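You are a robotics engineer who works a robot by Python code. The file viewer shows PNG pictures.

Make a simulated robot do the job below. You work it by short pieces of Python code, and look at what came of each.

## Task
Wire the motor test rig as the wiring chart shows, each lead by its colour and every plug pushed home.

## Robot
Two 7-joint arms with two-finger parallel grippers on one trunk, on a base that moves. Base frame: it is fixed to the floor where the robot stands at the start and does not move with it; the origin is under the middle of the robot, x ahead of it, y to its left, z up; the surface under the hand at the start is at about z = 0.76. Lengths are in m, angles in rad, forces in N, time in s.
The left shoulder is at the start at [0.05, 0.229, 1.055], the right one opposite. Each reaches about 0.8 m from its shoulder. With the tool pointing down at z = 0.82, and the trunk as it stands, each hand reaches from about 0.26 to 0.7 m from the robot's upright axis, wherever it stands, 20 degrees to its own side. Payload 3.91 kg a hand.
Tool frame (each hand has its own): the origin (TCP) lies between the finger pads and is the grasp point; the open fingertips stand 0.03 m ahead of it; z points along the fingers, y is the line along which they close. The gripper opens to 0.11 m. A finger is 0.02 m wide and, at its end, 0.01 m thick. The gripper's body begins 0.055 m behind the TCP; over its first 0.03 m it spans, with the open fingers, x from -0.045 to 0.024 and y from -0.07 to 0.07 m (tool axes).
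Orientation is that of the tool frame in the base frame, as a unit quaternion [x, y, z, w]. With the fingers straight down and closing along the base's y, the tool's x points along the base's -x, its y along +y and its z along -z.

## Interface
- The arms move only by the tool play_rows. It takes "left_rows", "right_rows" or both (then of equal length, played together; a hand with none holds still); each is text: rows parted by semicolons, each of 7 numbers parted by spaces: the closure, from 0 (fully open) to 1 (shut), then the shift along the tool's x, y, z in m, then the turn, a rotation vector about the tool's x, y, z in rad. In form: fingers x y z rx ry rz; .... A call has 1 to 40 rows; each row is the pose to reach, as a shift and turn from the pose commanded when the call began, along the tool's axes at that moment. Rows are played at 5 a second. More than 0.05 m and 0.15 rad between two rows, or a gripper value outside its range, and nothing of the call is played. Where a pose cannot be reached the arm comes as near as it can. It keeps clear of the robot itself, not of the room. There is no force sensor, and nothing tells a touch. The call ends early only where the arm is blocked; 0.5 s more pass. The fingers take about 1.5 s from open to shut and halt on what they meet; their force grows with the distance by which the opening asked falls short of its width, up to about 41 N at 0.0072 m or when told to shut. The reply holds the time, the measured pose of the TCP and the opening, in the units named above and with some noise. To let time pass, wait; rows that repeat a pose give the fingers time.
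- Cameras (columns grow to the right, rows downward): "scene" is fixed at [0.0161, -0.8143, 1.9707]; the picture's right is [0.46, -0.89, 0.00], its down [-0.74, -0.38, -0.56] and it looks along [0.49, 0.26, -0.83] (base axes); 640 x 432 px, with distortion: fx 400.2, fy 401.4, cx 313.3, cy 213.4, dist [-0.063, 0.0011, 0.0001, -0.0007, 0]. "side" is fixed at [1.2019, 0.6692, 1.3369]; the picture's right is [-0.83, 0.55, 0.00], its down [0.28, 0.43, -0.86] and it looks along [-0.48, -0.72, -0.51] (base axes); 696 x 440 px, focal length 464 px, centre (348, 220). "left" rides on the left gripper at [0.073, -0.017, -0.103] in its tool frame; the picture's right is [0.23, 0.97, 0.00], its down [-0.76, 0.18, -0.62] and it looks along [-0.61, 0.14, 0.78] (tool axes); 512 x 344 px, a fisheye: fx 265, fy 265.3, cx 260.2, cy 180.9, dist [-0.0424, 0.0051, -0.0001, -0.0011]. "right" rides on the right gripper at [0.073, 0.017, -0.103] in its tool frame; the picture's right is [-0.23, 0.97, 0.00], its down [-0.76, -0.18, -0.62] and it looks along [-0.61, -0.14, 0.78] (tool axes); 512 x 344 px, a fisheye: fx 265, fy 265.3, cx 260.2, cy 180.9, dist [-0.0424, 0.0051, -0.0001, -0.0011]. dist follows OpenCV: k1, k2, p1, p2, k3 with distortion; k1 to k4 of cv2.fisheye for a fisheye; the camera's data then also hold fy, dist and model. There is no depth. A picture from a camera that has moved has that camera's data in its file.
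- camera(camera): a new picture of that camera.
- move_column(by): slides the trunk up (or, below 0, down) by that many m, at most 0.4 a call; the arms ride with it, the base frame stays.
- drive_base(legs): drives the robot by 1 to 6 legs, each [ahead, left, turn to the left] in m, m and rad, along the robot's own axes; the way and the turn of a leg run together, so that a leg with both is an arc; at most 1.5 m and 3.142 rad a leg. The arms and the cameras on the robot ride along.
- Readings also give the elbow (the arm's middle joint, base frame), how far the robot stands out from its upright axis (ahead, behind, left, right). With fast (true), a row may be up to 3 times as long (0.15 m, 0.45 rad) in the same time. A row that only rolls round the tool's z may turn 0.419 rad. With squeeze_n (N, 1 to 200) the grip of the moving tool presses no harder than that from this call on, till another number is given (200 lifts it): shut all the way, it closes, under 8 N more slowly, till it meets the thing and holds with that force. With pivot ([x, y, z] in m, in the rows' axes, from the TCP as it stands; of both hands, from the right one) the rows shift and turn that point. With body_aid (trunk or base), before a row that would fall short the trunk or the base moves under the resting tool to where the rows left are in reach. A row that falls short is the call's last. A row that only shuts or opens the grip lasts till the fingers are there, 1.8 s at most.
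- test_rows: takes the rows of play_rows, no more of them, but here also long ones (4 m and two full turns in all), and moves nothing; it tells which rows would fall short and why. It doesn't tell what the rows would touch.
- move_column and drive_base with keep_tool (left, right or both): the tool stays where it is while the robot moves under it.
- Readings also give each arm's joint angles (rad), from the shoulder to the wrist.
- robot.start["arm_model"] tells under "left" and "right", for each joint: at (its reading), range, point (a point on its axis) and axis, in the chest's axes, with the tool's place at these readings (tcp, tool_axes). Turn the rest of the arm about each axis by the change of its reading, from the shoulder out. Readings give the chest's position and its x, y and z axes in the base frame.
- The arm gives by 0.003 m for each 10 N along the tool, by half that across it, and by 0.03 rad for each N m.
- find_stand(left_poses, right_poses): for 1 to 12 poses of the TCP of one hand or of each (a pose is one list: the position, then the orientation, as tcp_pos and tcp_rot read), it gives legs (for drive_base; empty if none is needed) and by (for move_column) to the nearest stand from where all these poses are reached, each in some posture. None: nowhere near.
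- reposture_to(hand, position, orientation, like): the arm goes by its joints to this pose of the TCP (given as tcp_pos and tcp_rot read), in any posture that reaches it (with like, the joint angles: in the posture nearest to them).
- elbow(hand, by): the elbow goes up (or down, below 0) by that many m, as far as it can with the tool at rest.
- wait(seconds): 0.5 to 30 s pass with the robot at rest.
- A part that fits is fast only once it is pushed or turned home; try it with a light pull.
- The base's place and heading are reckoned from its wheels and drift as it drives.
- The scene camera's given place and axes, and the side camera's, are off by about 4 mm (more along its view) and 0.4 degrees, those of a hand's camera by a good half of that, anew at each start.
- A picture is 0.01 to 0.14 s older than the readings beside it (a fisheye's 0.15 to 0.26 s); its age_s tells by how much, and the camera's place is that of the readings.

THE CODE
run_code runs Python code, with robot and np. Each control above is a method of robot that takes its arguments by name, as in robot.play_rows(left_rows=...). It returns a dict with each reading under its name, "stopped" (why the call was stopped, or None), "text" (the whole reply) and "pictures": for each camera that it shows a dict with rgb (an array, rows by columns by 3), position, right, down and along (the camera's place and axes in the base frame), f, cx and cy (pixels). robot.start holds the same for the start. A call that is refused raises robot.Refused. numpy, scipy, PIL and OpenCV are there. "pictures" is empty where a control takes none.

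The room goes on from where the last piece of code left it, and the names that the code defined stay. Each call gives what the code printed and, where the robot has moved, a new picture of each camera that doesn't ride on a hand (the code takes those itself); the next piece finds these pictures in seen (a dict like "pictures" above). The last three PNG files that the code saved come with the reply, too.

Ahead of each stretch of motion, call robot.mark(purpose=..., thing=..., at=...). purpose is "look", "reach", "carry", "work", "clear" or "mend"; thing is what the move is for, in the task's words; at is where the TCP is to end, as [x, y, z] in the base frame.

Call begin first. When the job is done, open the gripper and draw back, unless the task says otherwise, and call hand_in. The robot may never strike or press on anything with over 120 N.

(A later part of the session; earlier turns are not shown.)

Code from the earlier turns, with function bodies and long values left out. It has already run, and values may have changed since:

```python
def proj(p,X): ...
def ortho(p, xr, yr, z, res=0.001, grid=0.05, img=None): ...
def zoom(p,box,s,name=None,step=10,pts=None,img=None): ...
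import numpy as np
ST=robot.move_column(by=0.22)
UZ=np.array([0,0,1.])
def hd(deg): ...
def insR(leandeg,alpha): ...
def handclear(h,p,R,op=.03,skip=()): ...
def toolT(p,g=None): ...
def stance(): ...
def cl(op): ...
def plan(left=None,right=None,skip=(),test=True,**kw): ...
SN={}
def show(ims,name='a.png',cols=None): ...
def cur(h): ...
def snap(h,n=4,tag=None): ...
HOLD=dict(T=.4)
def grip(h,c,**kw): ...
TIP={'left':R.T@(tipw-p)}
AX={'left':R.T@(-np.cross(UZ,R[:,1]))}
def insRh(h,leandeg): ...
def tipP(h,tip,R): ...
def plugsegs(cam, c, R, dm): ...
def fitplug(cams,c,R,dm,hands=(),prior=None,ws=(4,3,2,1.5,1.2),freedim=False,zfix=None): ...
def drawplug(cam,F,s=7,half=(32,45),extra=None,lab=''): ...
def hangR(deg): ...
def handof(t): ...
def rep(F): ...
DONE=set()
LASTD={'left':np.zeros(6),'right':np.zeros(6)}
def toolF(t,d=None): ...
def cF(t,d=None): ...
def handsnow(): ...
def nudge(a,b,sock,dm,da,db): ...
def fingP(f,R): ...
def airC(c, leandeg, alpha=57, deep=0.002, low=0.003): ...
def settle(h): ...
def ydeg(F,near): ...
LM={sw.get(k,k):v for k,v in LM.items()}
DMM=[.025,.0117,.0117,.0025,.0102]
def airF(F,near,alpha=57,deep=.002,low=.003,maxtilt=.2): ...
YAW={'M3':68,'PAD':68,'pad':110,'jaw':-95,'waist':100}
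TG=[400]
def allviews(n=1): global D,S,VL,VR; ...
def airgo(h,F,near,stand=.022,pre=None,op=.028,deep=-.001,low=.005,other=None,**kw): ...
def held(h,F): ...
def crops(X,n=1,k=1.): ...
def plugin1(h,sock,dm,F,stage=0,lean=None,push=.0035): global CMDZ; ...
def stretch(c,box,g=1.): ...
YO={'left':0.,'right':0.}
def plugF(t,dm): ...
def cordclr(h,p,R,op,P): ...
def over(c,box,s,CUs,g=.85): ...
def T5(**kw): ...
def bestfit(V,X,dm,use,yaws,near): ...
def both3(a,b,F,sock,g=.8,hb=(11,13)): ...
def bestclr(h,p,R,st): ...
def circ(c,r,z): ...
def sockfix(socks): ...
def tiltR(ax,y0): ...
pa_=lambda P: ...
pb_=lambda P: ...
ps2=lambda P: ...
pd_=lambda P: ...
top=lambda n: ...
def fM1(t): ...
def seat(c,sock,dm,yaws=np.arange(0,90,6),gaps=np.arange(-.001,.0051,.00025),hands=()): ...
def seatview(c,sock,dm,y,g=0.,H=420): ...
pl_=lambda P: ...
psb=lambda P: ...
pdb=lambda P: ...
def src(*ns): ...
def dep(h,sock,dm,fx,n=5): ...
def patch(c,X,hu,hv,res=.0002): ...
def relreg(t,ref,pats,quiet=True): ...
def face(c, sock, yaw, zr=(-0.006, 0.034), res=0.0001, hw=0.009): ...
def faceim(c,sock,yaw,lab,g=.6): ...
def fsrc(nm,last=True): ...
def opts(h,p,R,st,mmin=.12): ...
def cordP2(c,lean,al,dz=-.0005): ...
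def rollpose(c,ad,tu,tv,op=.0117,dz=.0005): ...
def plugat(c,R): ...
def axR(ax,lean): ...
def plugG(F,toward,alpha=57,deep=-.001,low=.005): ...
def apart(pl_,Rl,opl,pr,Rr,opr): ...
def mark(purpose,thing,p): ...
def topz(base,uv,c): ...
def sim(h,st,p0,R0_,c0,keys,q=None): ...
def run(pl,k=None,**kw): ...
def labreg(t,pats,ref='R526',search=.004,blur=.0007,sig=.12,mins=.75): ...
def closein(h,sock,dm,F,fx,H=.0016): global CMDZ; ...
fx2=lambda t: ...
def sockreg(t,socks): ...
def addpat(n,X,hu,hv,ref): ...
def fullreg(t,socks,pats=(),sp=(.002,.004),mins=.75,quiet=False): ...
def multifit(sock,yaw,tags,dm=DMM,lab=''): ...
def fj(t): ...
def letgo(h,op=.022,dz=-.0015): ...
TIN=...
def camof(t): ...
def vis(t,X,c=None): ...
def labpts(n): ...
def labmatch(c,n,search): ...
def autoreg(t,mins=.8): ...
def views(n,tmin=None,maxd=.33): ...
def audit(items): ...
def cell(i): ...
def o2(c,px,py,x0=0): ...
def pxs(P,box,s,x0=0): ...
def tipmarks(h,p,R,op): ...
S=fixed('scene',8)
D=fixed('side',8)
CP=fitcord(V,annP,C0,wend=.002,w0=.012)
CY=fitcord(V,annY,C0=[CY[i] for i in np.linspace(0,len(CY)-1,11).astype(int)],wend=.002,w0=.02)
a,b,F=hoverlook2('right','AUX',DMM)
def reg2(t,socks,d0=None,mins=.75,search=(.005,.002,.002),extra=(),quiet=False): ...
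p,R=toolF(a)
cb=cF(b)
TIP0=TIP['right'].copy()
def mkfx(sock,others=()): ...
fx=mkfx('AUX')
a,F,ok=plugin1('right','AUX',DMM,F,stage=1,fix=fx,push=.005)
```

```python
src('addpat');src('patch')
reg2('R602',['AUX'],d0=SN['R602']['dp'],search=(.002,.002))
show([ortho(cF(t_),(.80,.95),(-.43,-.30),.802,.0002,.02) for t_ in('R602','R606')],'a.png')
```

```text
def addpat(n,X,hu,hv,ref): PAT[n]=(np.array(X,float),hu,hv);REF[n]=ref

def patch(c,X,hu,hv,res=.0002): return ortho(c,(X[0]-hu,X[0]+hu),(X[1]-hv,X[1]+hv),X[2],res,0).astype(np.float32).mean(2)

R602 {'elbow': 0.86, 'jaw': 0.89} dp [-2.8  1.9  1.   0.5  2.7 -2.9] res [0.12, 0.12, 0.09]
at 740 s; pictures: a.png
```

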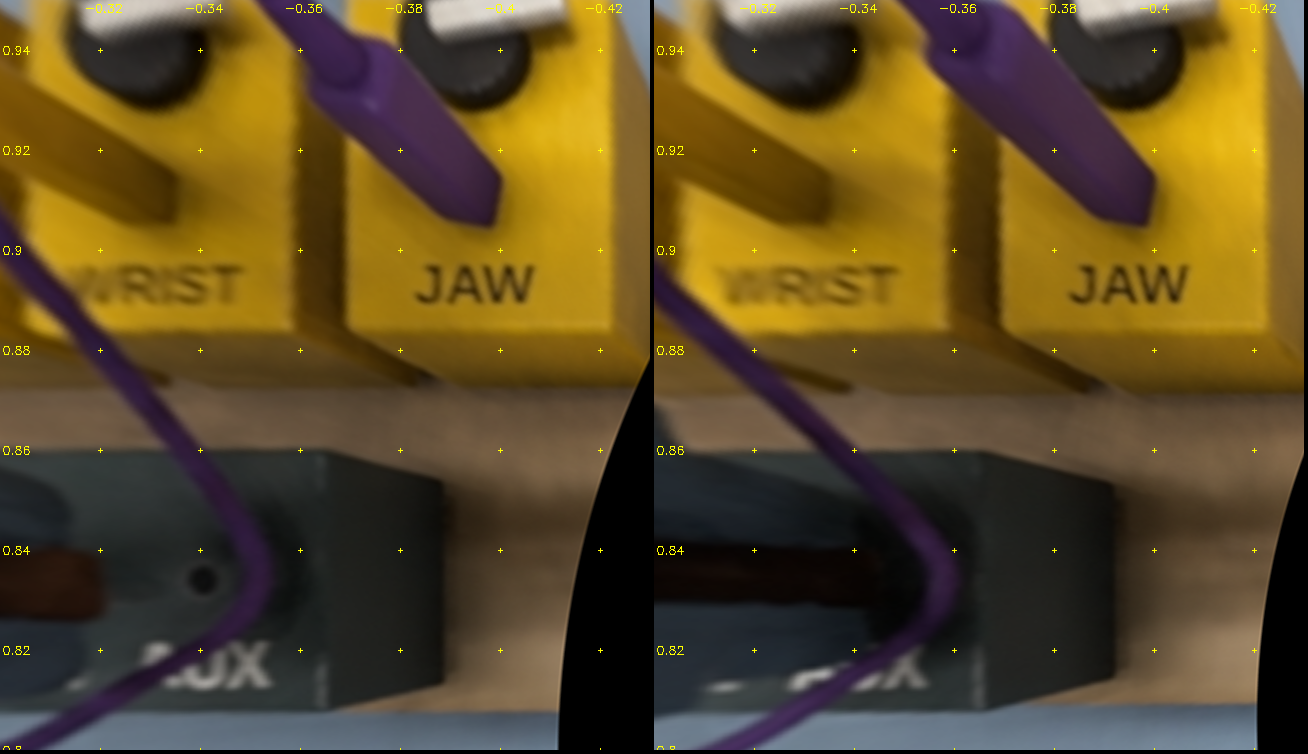

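```python
DONE.add('AUX');YAW['AUX']=-82;TIN['AUX']=ST['clock']
THING='brown lead'
p,R=cur('right');mark('clear','brown lead, AUX plug',p-R[:,2]*.11)
letgo('right',.019)
t=snap('right',5,'RAUX');SN['RAUX']['hands']=handsnow();reg2('RAUX',[],d0=SN['R606']['dp'],search=(.002,.002))
p,R=cur('right');z=R[:,2]
fo=np.array([.915,-.352,1.022]);Ro=insR(90,38);X=fo-UZ*.092;pa,Ra=airC(X,-80,alpha=53,deep=-.001,low=.005)
kr=[dict(p=p-z*.03+UZ*.003,v=.07),dict(p=p-z*.115+UZ*.012+[0,-.012,0],v=.13,c=cl(.026)),dict(p=pa+hd(-80)*.085+UZ*.004,R=Ra,c=cl(.032),v=.1),HOLD]
kl=[dict(T=1.0),dict(p=fingP(fo,Ro),R=Ro,v=.04,w=.36)]
pl=plan(left=kl,right=kr,test=True,skip=('driver',))
print([round(float(cordclr('right',p_,R_,.11*(1-c_),CP)),3) for p_,R_,c_ in pl['right']['tl']])
print([round(float(cordclr('left',p_,R_,.002,CY)),3) for p_,R_,c_ in pl['left']['tl']])
show([faceim(cF('RAUX'),'AUX',-82,'AUX'),zoom(SN['RAUX'],(100,0,400,220),2.7,None,50)],'b.png')
```

```text
open 0.0187 740.4
RAUX {'jaw': 0.91} dp [-2.7  2.  -0.2  0.1  0.1 -0. ] res [0.01]
left rows 19 err 0.0000 arm 0.087 sign row 18 hand 0.135 sign row 18 margin 0.05 j2 qend [ 1.22  0.17 -1.23  0.99  1.9  -1.08 -1.09]
right rows 19 err 0.0001 arm 0.038 sign row 0 hand 0.030 mods row 0 margin 0.52 j5 qend [ 1.4   0.63 -1.8   0.97  2.34 -1.15 -1.59]
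arms apart 0.056 row 1; tips 0.119..0.233 end 0.127
test: every row is in reach
[0.0, 0.0, 0.006, 0.014, 0.029, 0.043, 0.055, 0.062, 0.062, 0.065, 0.071, 0.078, 0.08, 0.08, 0.08, 0.08, 0.08, 0.08, 0.08]
[0.071, 0.071, 0.071, 0.071, 0.071, 0.071, 0.07, 0.069, 0.067, 0.066, 0.065, 0.064, 0.063, 0.062, 0.061, 0.06, 0.06, 0.06, 0.06]
at 740 s; pictures: scene, side, b.png
```

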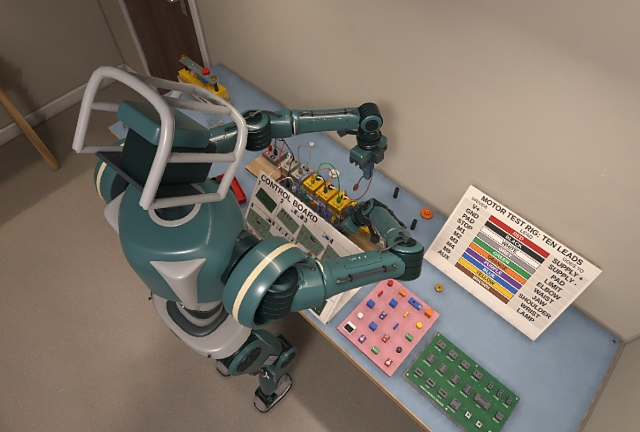

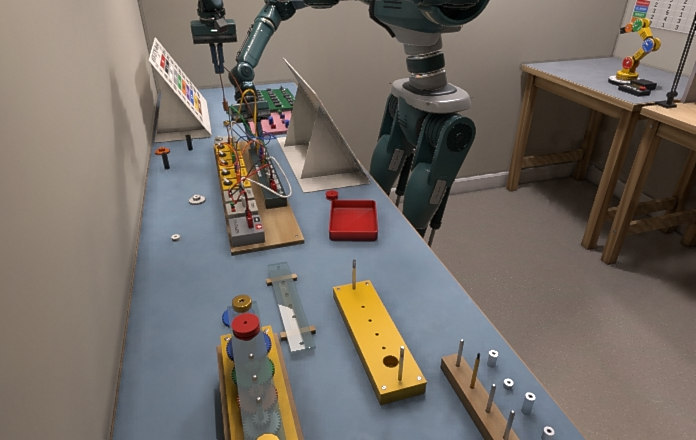

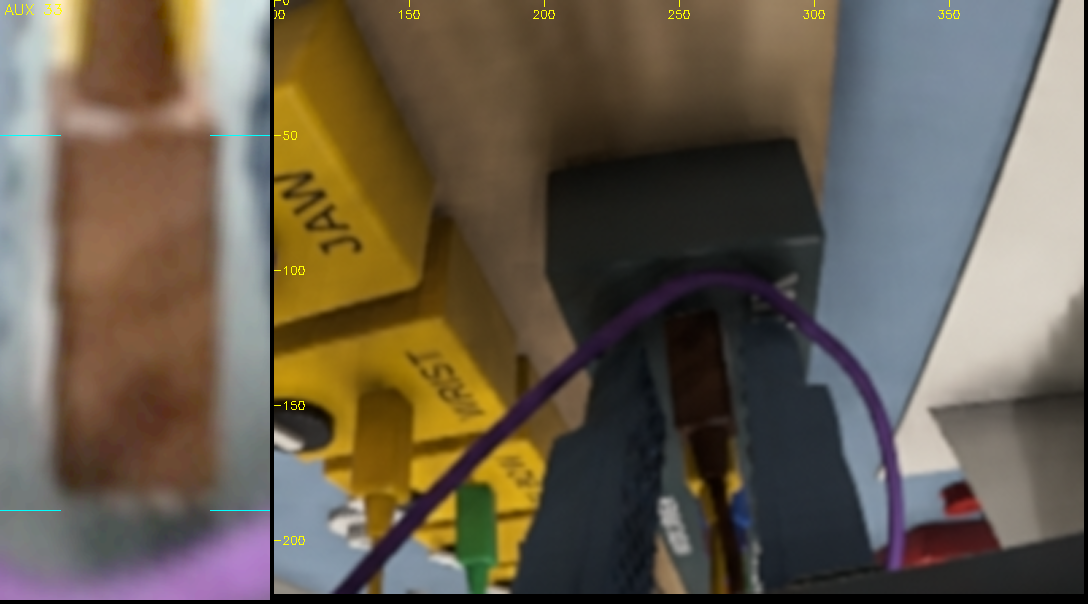

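```python
assert max(pl[x]['ck']['err'] for x in pl)<.002
mark('reach',THING+', second plug',pa);run(pl);V=crops(X,3,1.3)
show([zoom(S,(320,140,410,240),6,None,10),zoom(D,(200,50,280,170),5,None,10),zoom(SN[VL],(170,0,330,180),3.3,None,20)],'b.png')
show([zoom(SN[VR],(130,0,430,230),3,None,20)],'c.png')
```

```text
left off target [-1.9  1.5 -0.9] mm [ 0.0034 -0.0009 -0.0052] q [ 1.23  0.18 -1.27  1.    1.94 -1.06 -1.1 ] op 0.0023
right off target [ 0.2 -0.8 -0.1] mm [-0.0013  0.0051  0.0018] q [ 1.38  0.62 -1.77  0.96  2.31 -1.16 -1.59] op 0.0306
at 745 s; pictures: scene, side, a.png, b.png, c.png
```

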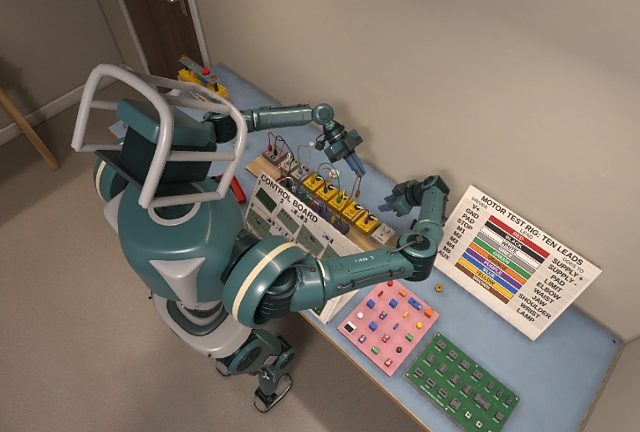

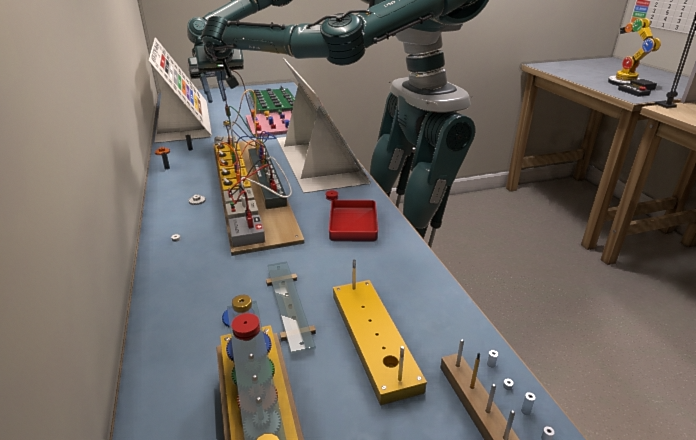

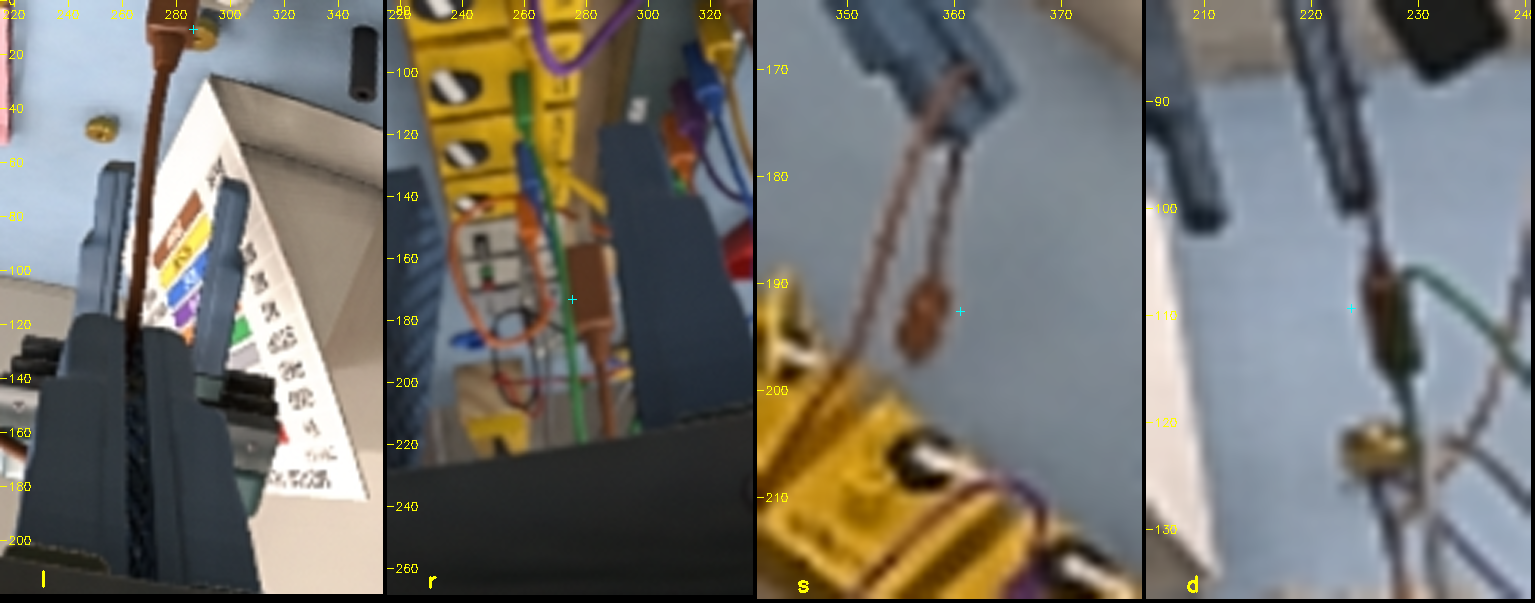

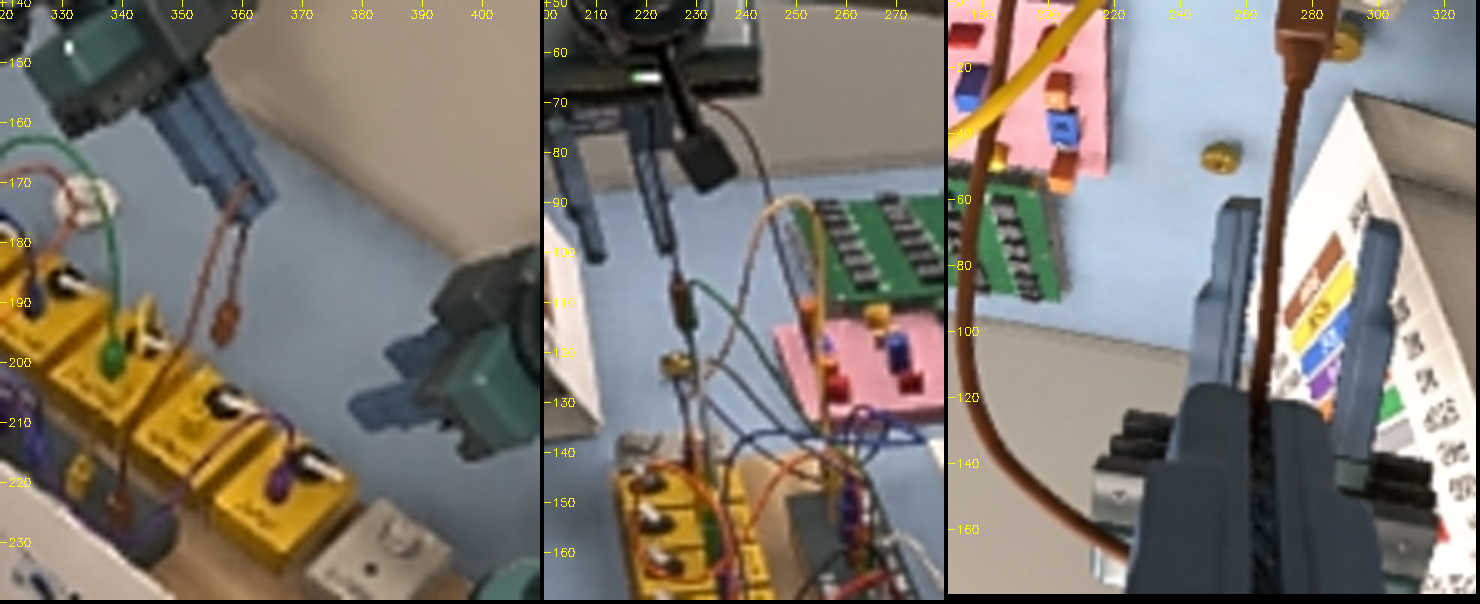

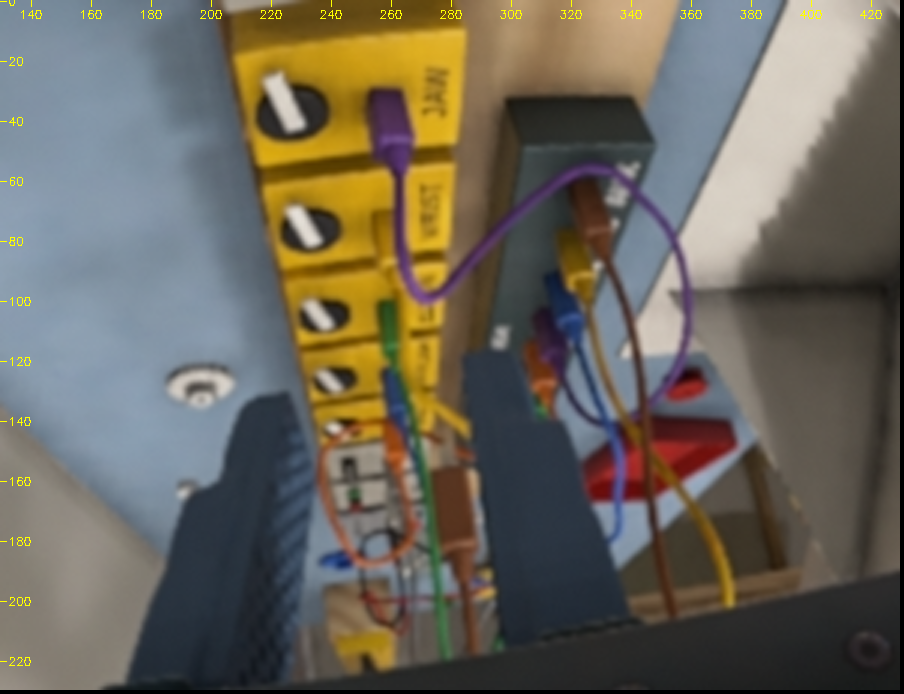

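```python
V=allviews(4)
SN[VR]['hands']=SN[VL]['hands']=[handof(VL),handof(VR)];reg2(VR,[],d0=SN['RAUX']['dp'])
X=T5(l=(277,3),r=(280.5,168),s=(357.2,194),d=(227.5,111))
X=T5(l=(277,3),r=(280.5,168))
F=bestfit(V,X,DMM,'lr',(-130,-115,-100,-85,-70,-55),-90);print(ydeg(F,-90))
```

```text
R608 {'jaw': 0.86} dp [-2.8  0.7  1.2  0.2  0.5  0.1] res [0.02]
[ 0.9071 -0.3474  0.926 ] [[0.2, -2.9], [2.7, 1.2], [0.6, 0.0], [-0.6, -0.0]]
[ 0.9087 -0.351   0.9258] [[1.5, 0.2], [1.2, -0.2]]
-134.8 0.25 14 | -128.8 0.23 15 | -96.9 0.23 14 | -94.0 0.27 16 | -68.7 0.23 15 | -68.2 0.2 14 | 
c [ 0.9082 -0.3507  0.9275] tip [ 0.908  -0.3532  0.905 ] ax [-0.009 -0.111 -0.994] y [ 0.363 -0.926  0.1  ] sd [0.35 2.7  1.  ] [0.042 0.015 0.034] dm [25.  11.7 11.7  2.5 10.2] rms 0.22 n 11
{'r': 11}
-68.59327331285009
at 745 s; pictures: a.png
```

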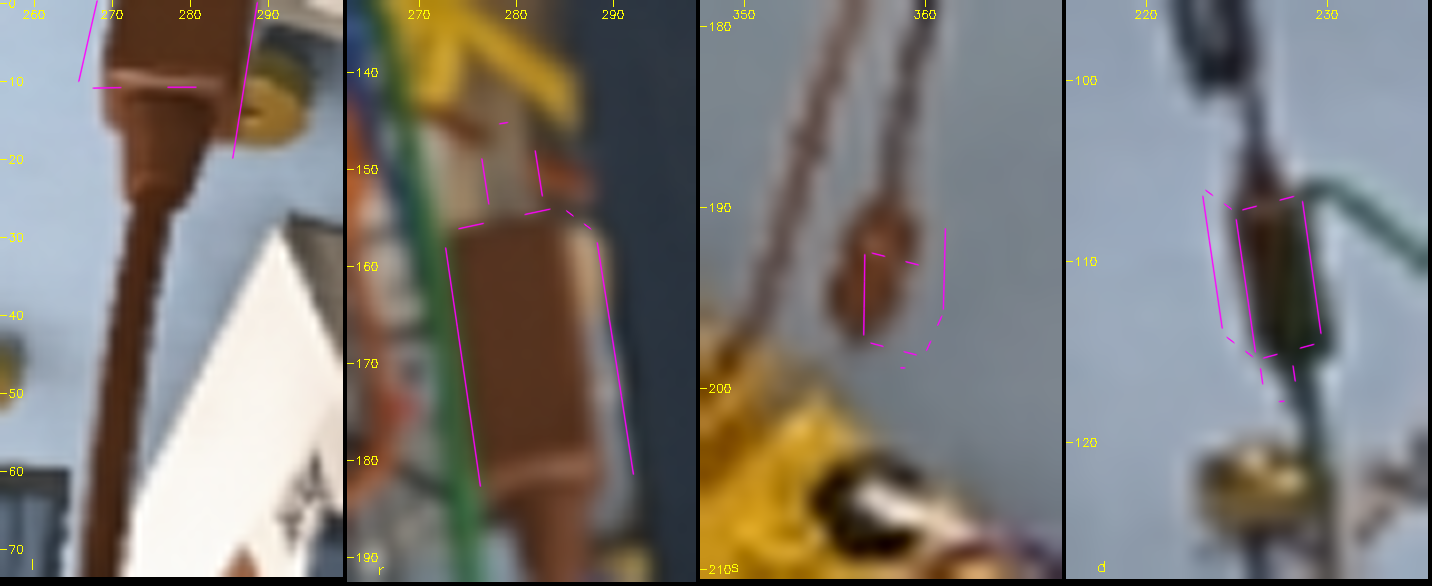

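```python
dp=SN[VR]['dp'][:3].copy()
def shifted(V,dp): return dict(V,s=dict(V['s'],position=np.array(V['s']['position'])-dp),d=dict(V['d'],position=np.array(V['d']['position'])-dp))
V2=shifted(V,dp);V=V2
Xt=T5(l=(277,12.5),r=(284.3,181.5),s=(357.8,191.8),d=(226.5,106.7))
res=[]
for y0 in(-110,-100,-90,-80):
    F_=fitplug([V[k] for k in 'lrs'],Xt-UZ*.0125,hangR(y0),DMM,[handof(VL),handof(VR)],prior=[.002]*3+[.06,.06,.15],ws=(2.5,1.8,1.3,1.2));res.append(F_);print(F_['c'].round(4),F_['ax'].round(2),round(ydeg(F_,-90),1),round(F_['rms'],2),F_['n'])
F=min(res,key=lambda f:f['rms']-.012*f['n'])
show([over(V['l'],(255,0,300,40),10,{}),drawplug(V['r'],F,10,(16,27)),drawplug(V['s'],F,18,(10,16)),drawplug(V['d'],F,18,(10,16))])
for A_,B_,k_ in plugsegs(V['l'],F['c'],F['R'],DMM): print(proj(V['l'],F['c']+np.array([A_,B_])@F['R'].T).round(1).tolist(),k_)
```

```text
[ 0.9087 -0.3477  0.9373] [[-0.0, 0.0], [-0.8, -0.1], [-0.0, 0.0], [0.2, -0.1]]
[ 0.9095 -0.3449  0.9256] [-0.09 -0.05 -0.99] -125.2 0.22 22
[ 0.9077 -0.3458  0.9256] [ 0.    0.09 -1.  ] -96.8 0.29 30
[ 0.9085 -0.3458  0.9258] [-0.03  0.12 -0.99] -87.7 0.25 28
[ 0.9076 -0.3464  0.9258] [-0.03  0.11 -0.99] -68.8 0.24 29
[[267.5, 8.6], [271.1, 8.7]] in
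[[277.0, 8.9], [280.7, 9.0]] in
[[273.2, -17.9], [276.6, -17.9]] sil
[[282.3, -17.7], [285.7, -17.6]] sil
[[288.1, -16.2], [288.6, -14.3]] sil
[[289.4, -11.2], [289.9, -9.3]] sil
[[265.7, 7.3], [267.5, -1.0]] sil
[[267.5, -1.0], [269.2, -8.8]] sil
[[269.2, -8.8], [270.9, -16.4]] sil
[[285.9, 15.7], [287.3, 7.5]] sil
[[287.3, 7.5], [288.7, -0.3]] sil
[[288.7, -0.3], [290.0, -7.8]] sil
[[282.4, -23.9], [283.5, -23.7]] tip
at 745 s; pictures: a.png
```

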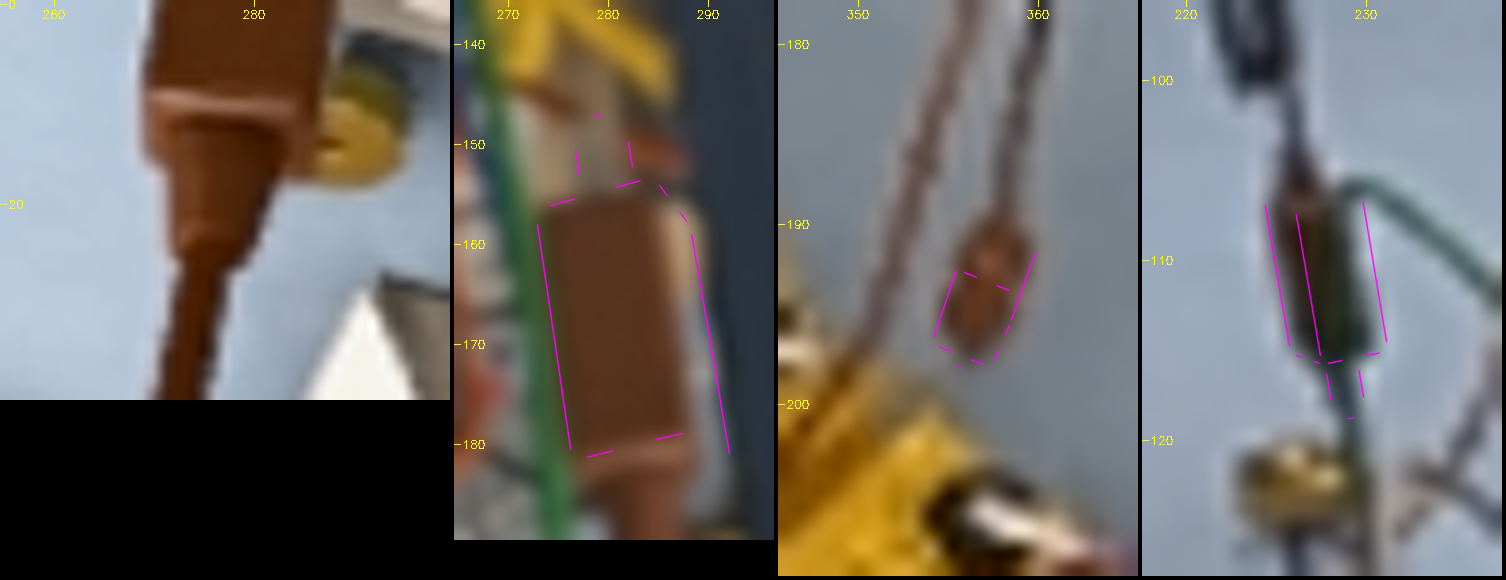

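```python
axB=np.array([-.02,.09,-1.]);axB/=np.linalg.norm(axB)
F=dict(c=np.array([.9083,-.3464,.9255]),R=tiltR(axB,-78),ax=axB,dm=np.array(DMM));print(ydeg(F,-90))
for al in(52,55,58):
    pa,Ra,ld=airF(F,-80,alpha=al,deep=0,low=.006);print(al,'apart',apart(*cur('left'),.002,pa,Ra,.026),'purple',round(cordclr('right',pa,Ra,.026,CP),3),'yellow',round(cordclr('right',pa,Ra,.026,CY),3),(Ra.T@(F['c']-pa)).round(4),(Ra.T@(cur('left')[0]+cur('left')[1]@[-.01,0,.03]-pa)).round(3))
airgo('right',F,-80,stand=.025,deep=0,low=.006,alpha=55,op=.026)
V=allviews(4);SN[VR]['hands']=SN[VL]['hands']=[handof(VL),handof(VR)];V=shifted(V,dp)
F2=fitplug([V[k] for k in 'lrs'],F['c'],F['R'],DMM,[handof(VL),handof(VR)],prior=[.003]*3+[.06,.06,.08],ws=(3.5,2.5,1.8,1.3));rep(F2);held('right',F2);print(ydeg(F2,-80),[sum(m[0]==i for m in F2['M']) for i in range(3)])
show([over(V['l'],(235,0,320,60),6,{'p':np.array([F2['c']+F2['R']@np.array([x,y,-.0125]) for x in(-.00585,.00585) for y in(-.00585,.00585) for k in range(8)])}),drawplug(V['r'],F2,8,(26,36)),drawplug(V['s'],F2,18,(10,16)),drawplug(V['d'],F2,18,(10,16))])
```

```text
-78.00224254899223
52 apart 0.038 purple 0.051 yellow 0.012 [-0.0002  0.      0.0297] [-0.063 -0.002 -0.053]
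55 apart 0.033 purple 0.051 yellow 0.012 [-0.0004 -0.      0.0294] [-0.059 -0.002 -0.057]
58 apart 0.028 purple 0.051 yellow 0.011 [-0.0006 -0.      0.029 ] [-0.055 -0.002 -0.06 ]
lean -78.0
right rows 11 err 0.0002 arm 0.109 sign row 7 hand 0.095 chart row 0 margin 0.54 j5 qend [ 1.36  0.52 -1.77  1.04  2.31 -1.04 -1.5 ]
arms apart 0.033 row 8; tips 0.096..0.127 end 0.096
right off target [-0.6  1.9  1.5] mm [-0.0015  0.0008 -0.0023] q [ 1.36  0.52 -1.78  1.04  2.33 -1.03 -1.5 ] op 0.0268
want centre [-0.0004 -0.      0.0294]
c [ 0.9076 -0.3471  0.9262] tip [ 0.9067 -0.3464  0.9035] ax [-0.037  0.031 -0.999] y [ 0.094 -0.995 -0.034] sd [0.08 0.3  0.25] [0.024 0.006 0.018] dm [25.  11.7 11.7  2.5 10.2] rms 0.34 n 17
right TIP [0.0159 0.0013 0.0463] AX [0.616 0.029 0.788] centre [0.0019 0.0007 0.0284]
-84.62481995450611 [5, 12, 0]
at 747 s; pictures: scene, side, a.png
```

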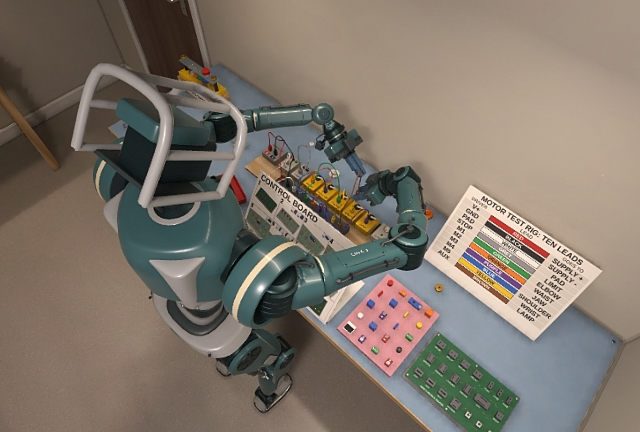

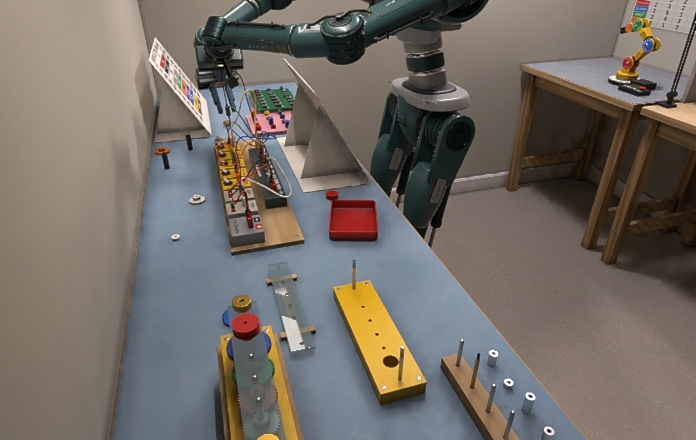

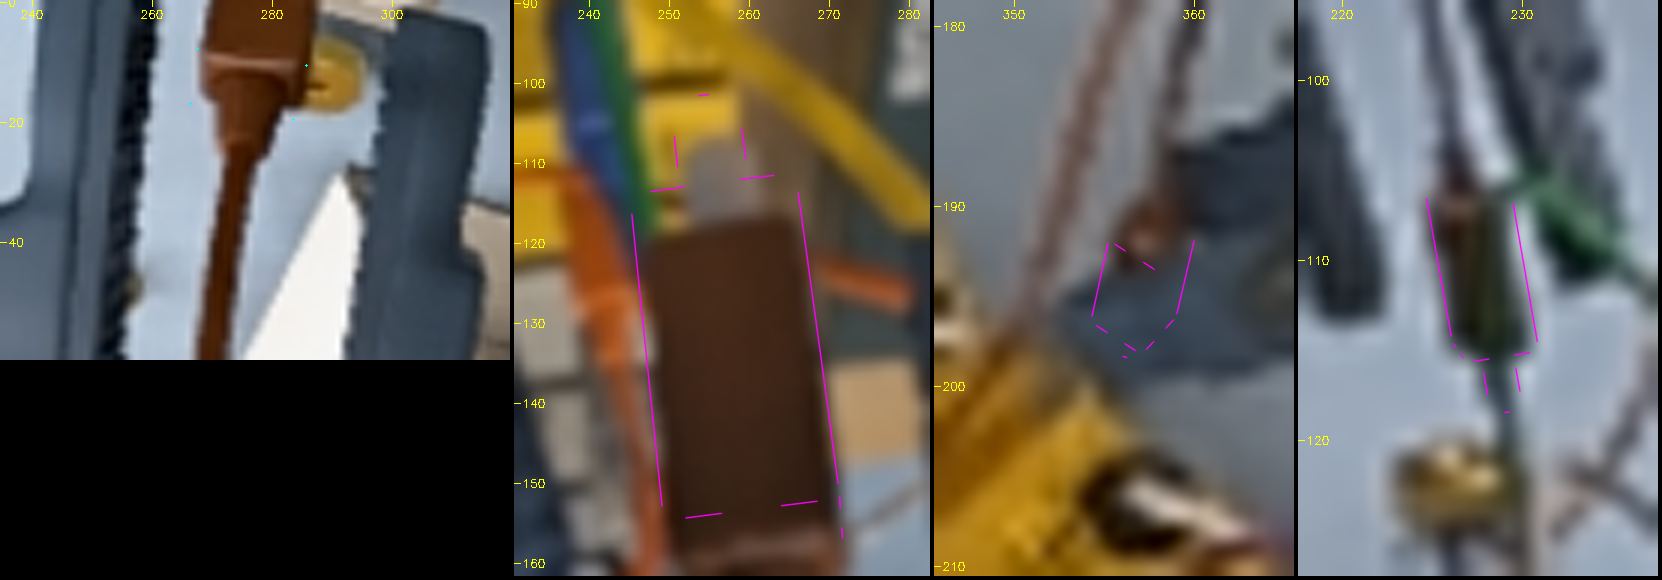

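```python
r=grip('right',1.0);YO['right']=0
V=allviews(5);SN[VR]['hands']=SN[VL]['hands']=[handof(VL),handof(VR)];V=shifted(V,dp);HB=(VL,VR)
a_=np.radians(54);AX['right']=np.array([np.cos(a_),0,np.sin(a_)]);TIP['right']=np.array([-.0003,0,.0266])+AX['right']*.0227
F0=plugF(VR,DMM)
p,R=toolT(SN[VR]);tipm=np.array([p+R@np.array([-.01,y,.03]) for y in(.0055,.016,-.0055,-.016)]+[p+R@np.array([-.01,y,.008]) for y in(.0055,.021,-.0055,-.021)])
topm=np.array([F0['c']+F0['R']@np.array([x,y,-.0125]) for x in(-.00585,.00585) for y in(-.00585,.00585)])
print(proj(V['l'],tipm).round(1).tolist(),proj(V['l'],topm).round(1).tolist())
show([zoom(stretch(V['l'],(240,0,315,60),.7),(240,0,315,60),9,None,10,list(proj(V['l'],tipm))+list(proj(V['l'],topm))),drawplug(V['r'],F0,8,(26,36)),drawplug(V['s'],F0,18,(10,16)),drawplug(V['d'],F0,18,(10,16))])
```

```text
right opening 0.0105 t 747.6
[[268.9, -2.8], [252.7, -4.2], [286.1, -0.7], [302.6, 1.7], [265.3, 27.9], [242.2, 25.7], [282.1, 30.1], [305.7, 33.9]] [[284.4, 22.4], [284.5, 13.5], [267.1, 20.2], [266.2, 11.3]]
at 748 s; pictures: scene, side, a.png
```

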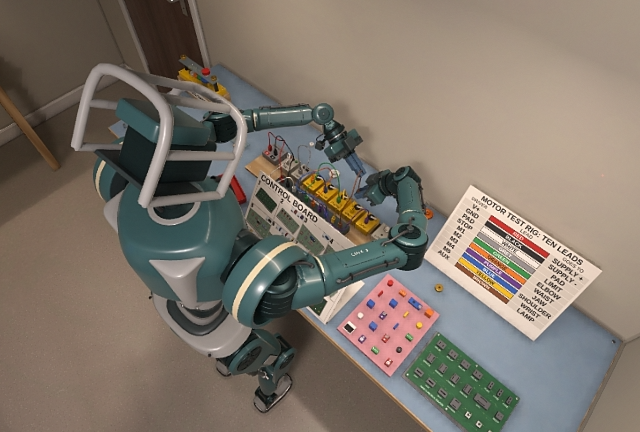

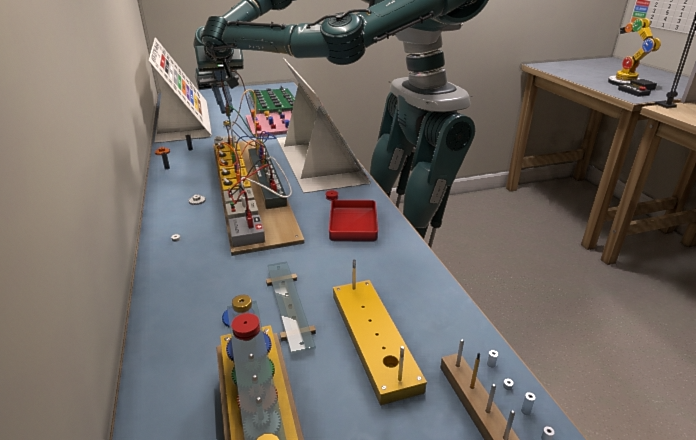

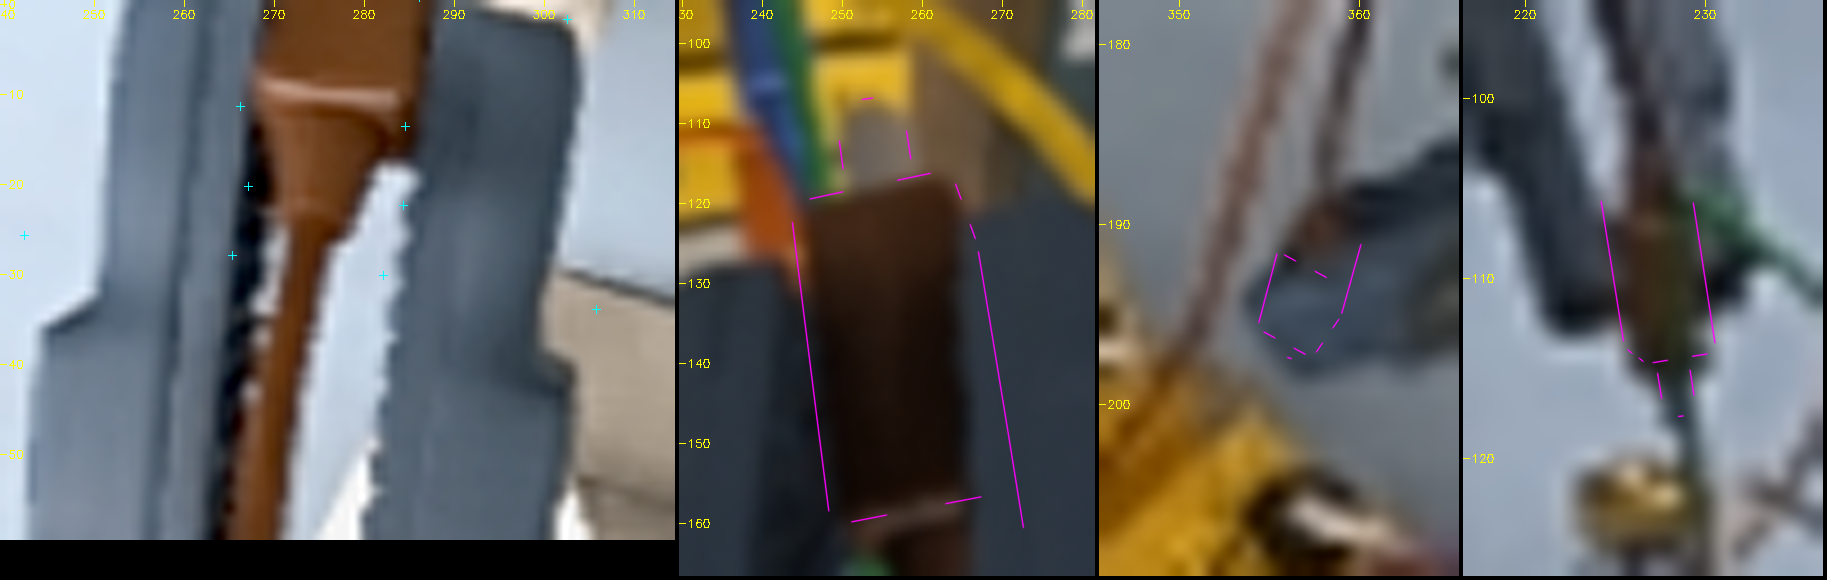

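```python
SN[VR]['dp']=np.zeros(6);SN[VL]['dp']=np.zeros(6)
a_=np.radians(55);AX['right']=np.array([np.cos(a_),0,np.sin(a_)]);TIP['right']=np.array([-.0003,0,.0266])+AX['right']*.0227
F=nudge(VR,VL,'lamp',DMM,np.array([.3,.4]),np.array([1.3,-3.5]));settle('right');print(TIP['right'],TIP['right']-AX['right']*.0227)
THING='brown lead, second plug to LAMP'
LEAN=-110;Ri=insRh('right',LEAN);s_=LM['lamp']-dp
pt=tipP('right',LM['lamp']-UZ*.01,Ri);print(handclear('right',pt,Ri,.012,skip=('driver','mods'))[:2],handclear('right',pt,Ri,.018,skip=('driver','mods'))[:2],bestclr('right',pt,Ri,stance()))
pL,RL0=cur('left');Ro=insR(90,64);fW=np.array([.915,-.335,1.035])
kl=[dict(c=cl(.02),T=.5),dict(T=.3),dict(p=pL-RL0[:,2]*.035+UZ*.005,v=.07),dict(p=fingP(fW+[0,.01,.008],insR(90,52)),R=insR(90,52),v=.05,w=.36),dict(p=fingP(fW,Ro),R=Ro,v=.03,w=.3)]
kr=[dict(T=1.2),dict(p=tipP('right',[.91,-.40,.912],insRh('right',-88)),R=insRh('right',-88),v=.07,w=.4),dict(p=tipP('right',s_+[0,.006,.08],insRh('right',-103)),R=insRh('right',-103),v=.08,w=.4),dict(p=tipP('right',s_+[0,0,.035],Ri),R=Ri,v=.06,w=.3),HOLD]
pl=plan(left=kl,right=kr,test=True,skip=('knobs',))
print([round(float(np.linalg.norm(CP-(p_+R_@TIP['right']),axis=1).min()),3) for p_,R_,c_ in pl['right']['tl']])
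```

```text
shift [-0.14  3.04 -1.11] [array([-0.41,  0.06]), array([-0.35, -0.07])] tip-socket [ -2.32 123.47 103.03]
[0.0111 0.     0.048 ] [-0.0019  0.      0.0294]
(np.float64(0.005831344052148548), 'knobs') (np.float64(0.00515384694748525), 'knobs') (0.087, -2.2, 0.082)
left rows 23 err 0.0002 arm 0.093 sign row 0 hand 0.134 sign row 0 margin 0.46 j2 qend [ 1.47  0.06 -1.48  0.93  1.77 -1.26 -0.83]
right rows 23 err 0.0001 arm 0.100 sign row 20 hand 0.067 mods row 20 margin 0.54 j5 qend [ 1.33  0.81 -1.95  1.3   2.2  -0.57 -1.09]
arms apart 0.030 row 3; tips 0.094..0.225 end 0.225
test: every row is in reach
[0.048, 0.048, 0.048, 0.048, 0.048, 0.048, 0.048, 0.043, 0.037, 0.035, 0.038, 0.042, 0.046, 0.054, 0.063, 0.069, 0.07, 0.07, 0.07, 0.071, 0.071, 0.071, 0.071]
at 748 s; pictures: scene, side
```

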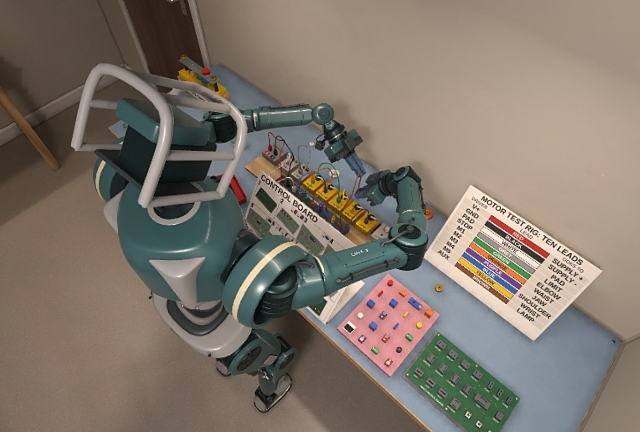

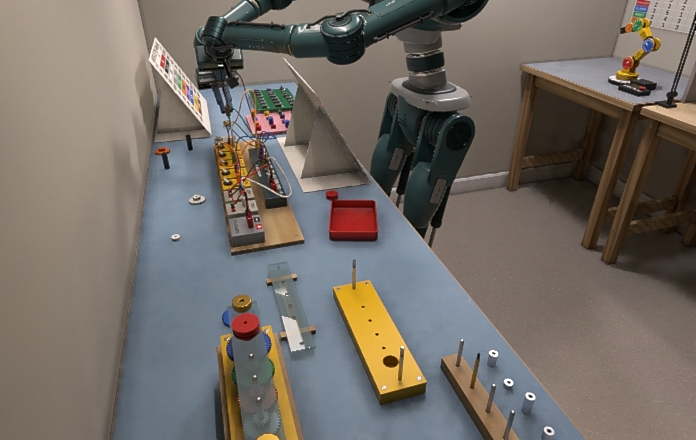

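```python
assert max(pl[x]['ck']['err'] for x in pl)<.002
mark('carry',THING,tipP('right',s_+UZ*.0065,Ri));run(pl)
V=allviews(4);SN[VR]['hands']=SN[VL]['hands']=[handof(VL),handof(VR)];H1=(VL,VR)
reg2(VR,['lamp'],d0=np.r_[dp,0,0,0])
print('tip',(plugF(VR,DMM)['tip']-LM['lamp'])*1e3)
show([zoom(S,(300,140,420,260),5,None,20),zoom(D,(200,60,320,190),4.6,None,20),zoom(SN[VL],(130,0,400,200),2.6,None,20),zoom(SN[VR],(100,0,450,230),2.2,None,50,[proj(cF(VR),LM['lamp'])])],'a.png',2)
```

```text
left off target [ 1.7 -0.8  1.2] mm [-0.0034 -0.0021  0.0012] q [ 1.47  0.05 -1.46  0.93  1.76 -1.27 -0.83] op 0.0205
right off target [-0.6 -2.4 -1.4] mm [ 0.0041 -0.0021  0.0011] q [ 1.35  0.82 -1.97  1.31  2.23 -0.57 -1.11] op 0.0105
R611 {'jaw': 0.88, 'lamp': 0.83, 'M2': 0.96, 'M3': 0.95, 'M4': 0.94, 'M5': 0.91, 'AUX': 0.82} dp [-2.2  2.6 -0.5  1.4 -0.1 -4.5] res [0.2, 0.2, 0.16, 0.3, 0.6, 0.34, 0.26, 0.07]
tip [ 0.117  -0.2838 32.0031]
at 752 s; pictures: scene, side, a.png
```

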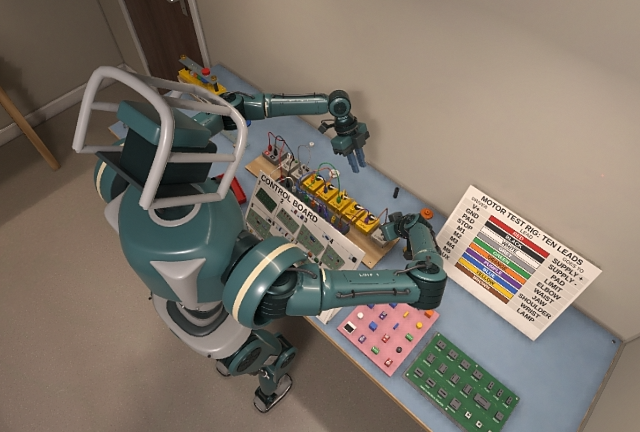

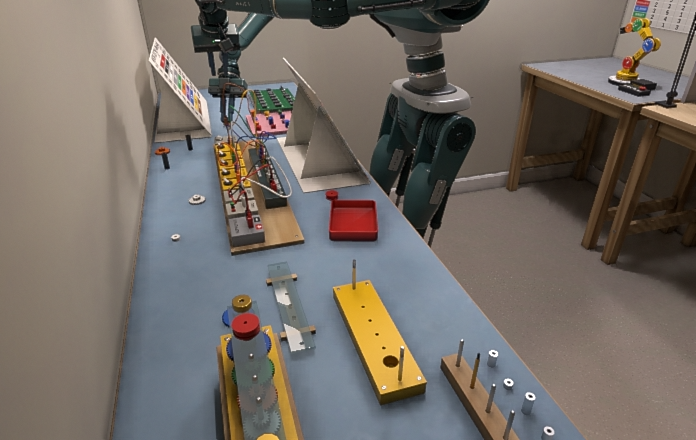

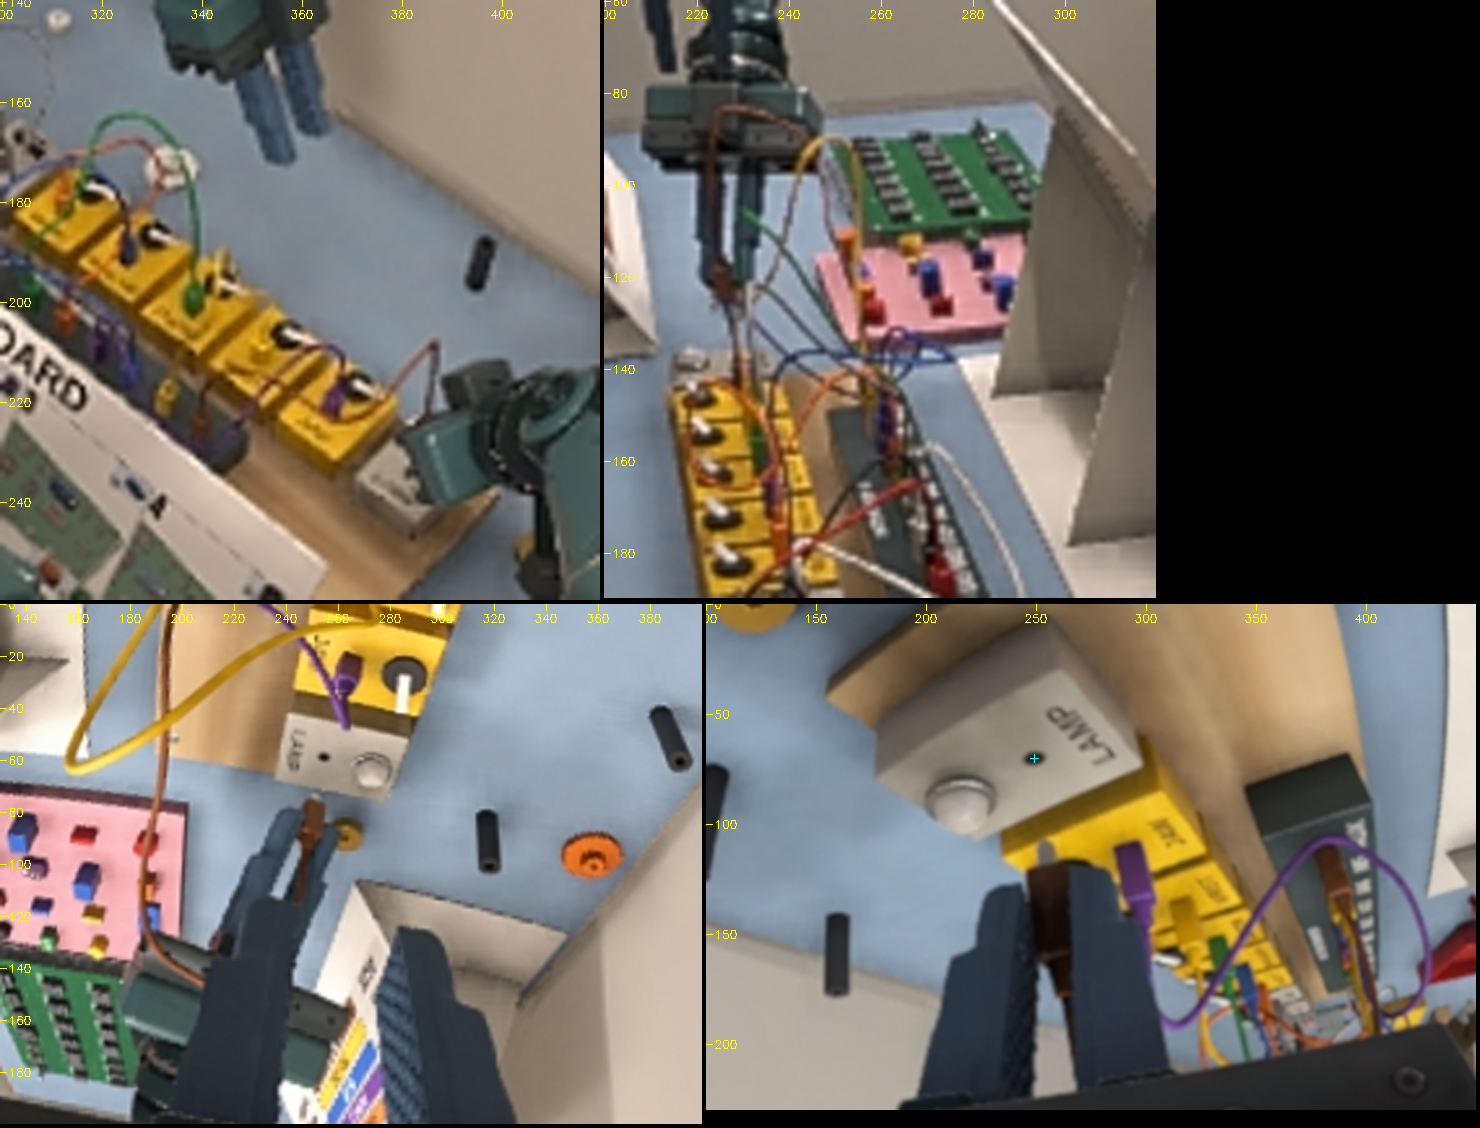

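```python
a,b=VR,VL
reg2(b,['lamp'],d0=np.r_[SN[a]['dp'][:3],0,0,0])
F=plugF(a,DMM);both3(a,b,F,'lamp',hb=(14,20))
p,R=toolF(a);print([proj(cF(b),p+R@np.array([-.01,y,.03])).round(1).tolist() for y in(.0055,.016,-.0055,-.016)])
show([drawplug(cF(a),F,9,(24,36)),drawplug(cF(b),F,18,(16,18)),zoom(stretch(cF(b),(235,65,267,101),.7),(235,65,267,101),18,None,5)],'b.png')
```

```text
L611 {'lamp': 0.78} dp [-2.6  1.9 -1.3  0.7  0.6 -0.5] res [0.18, 0.02]
tip-socket [ 0.12 -0.28 32.  ]
[[248.3, 79.5], [241.5, 76.2], [255.3, 83.1], [261.8, 86.4]]
at 752 s; pictures: a.png, b.png
```

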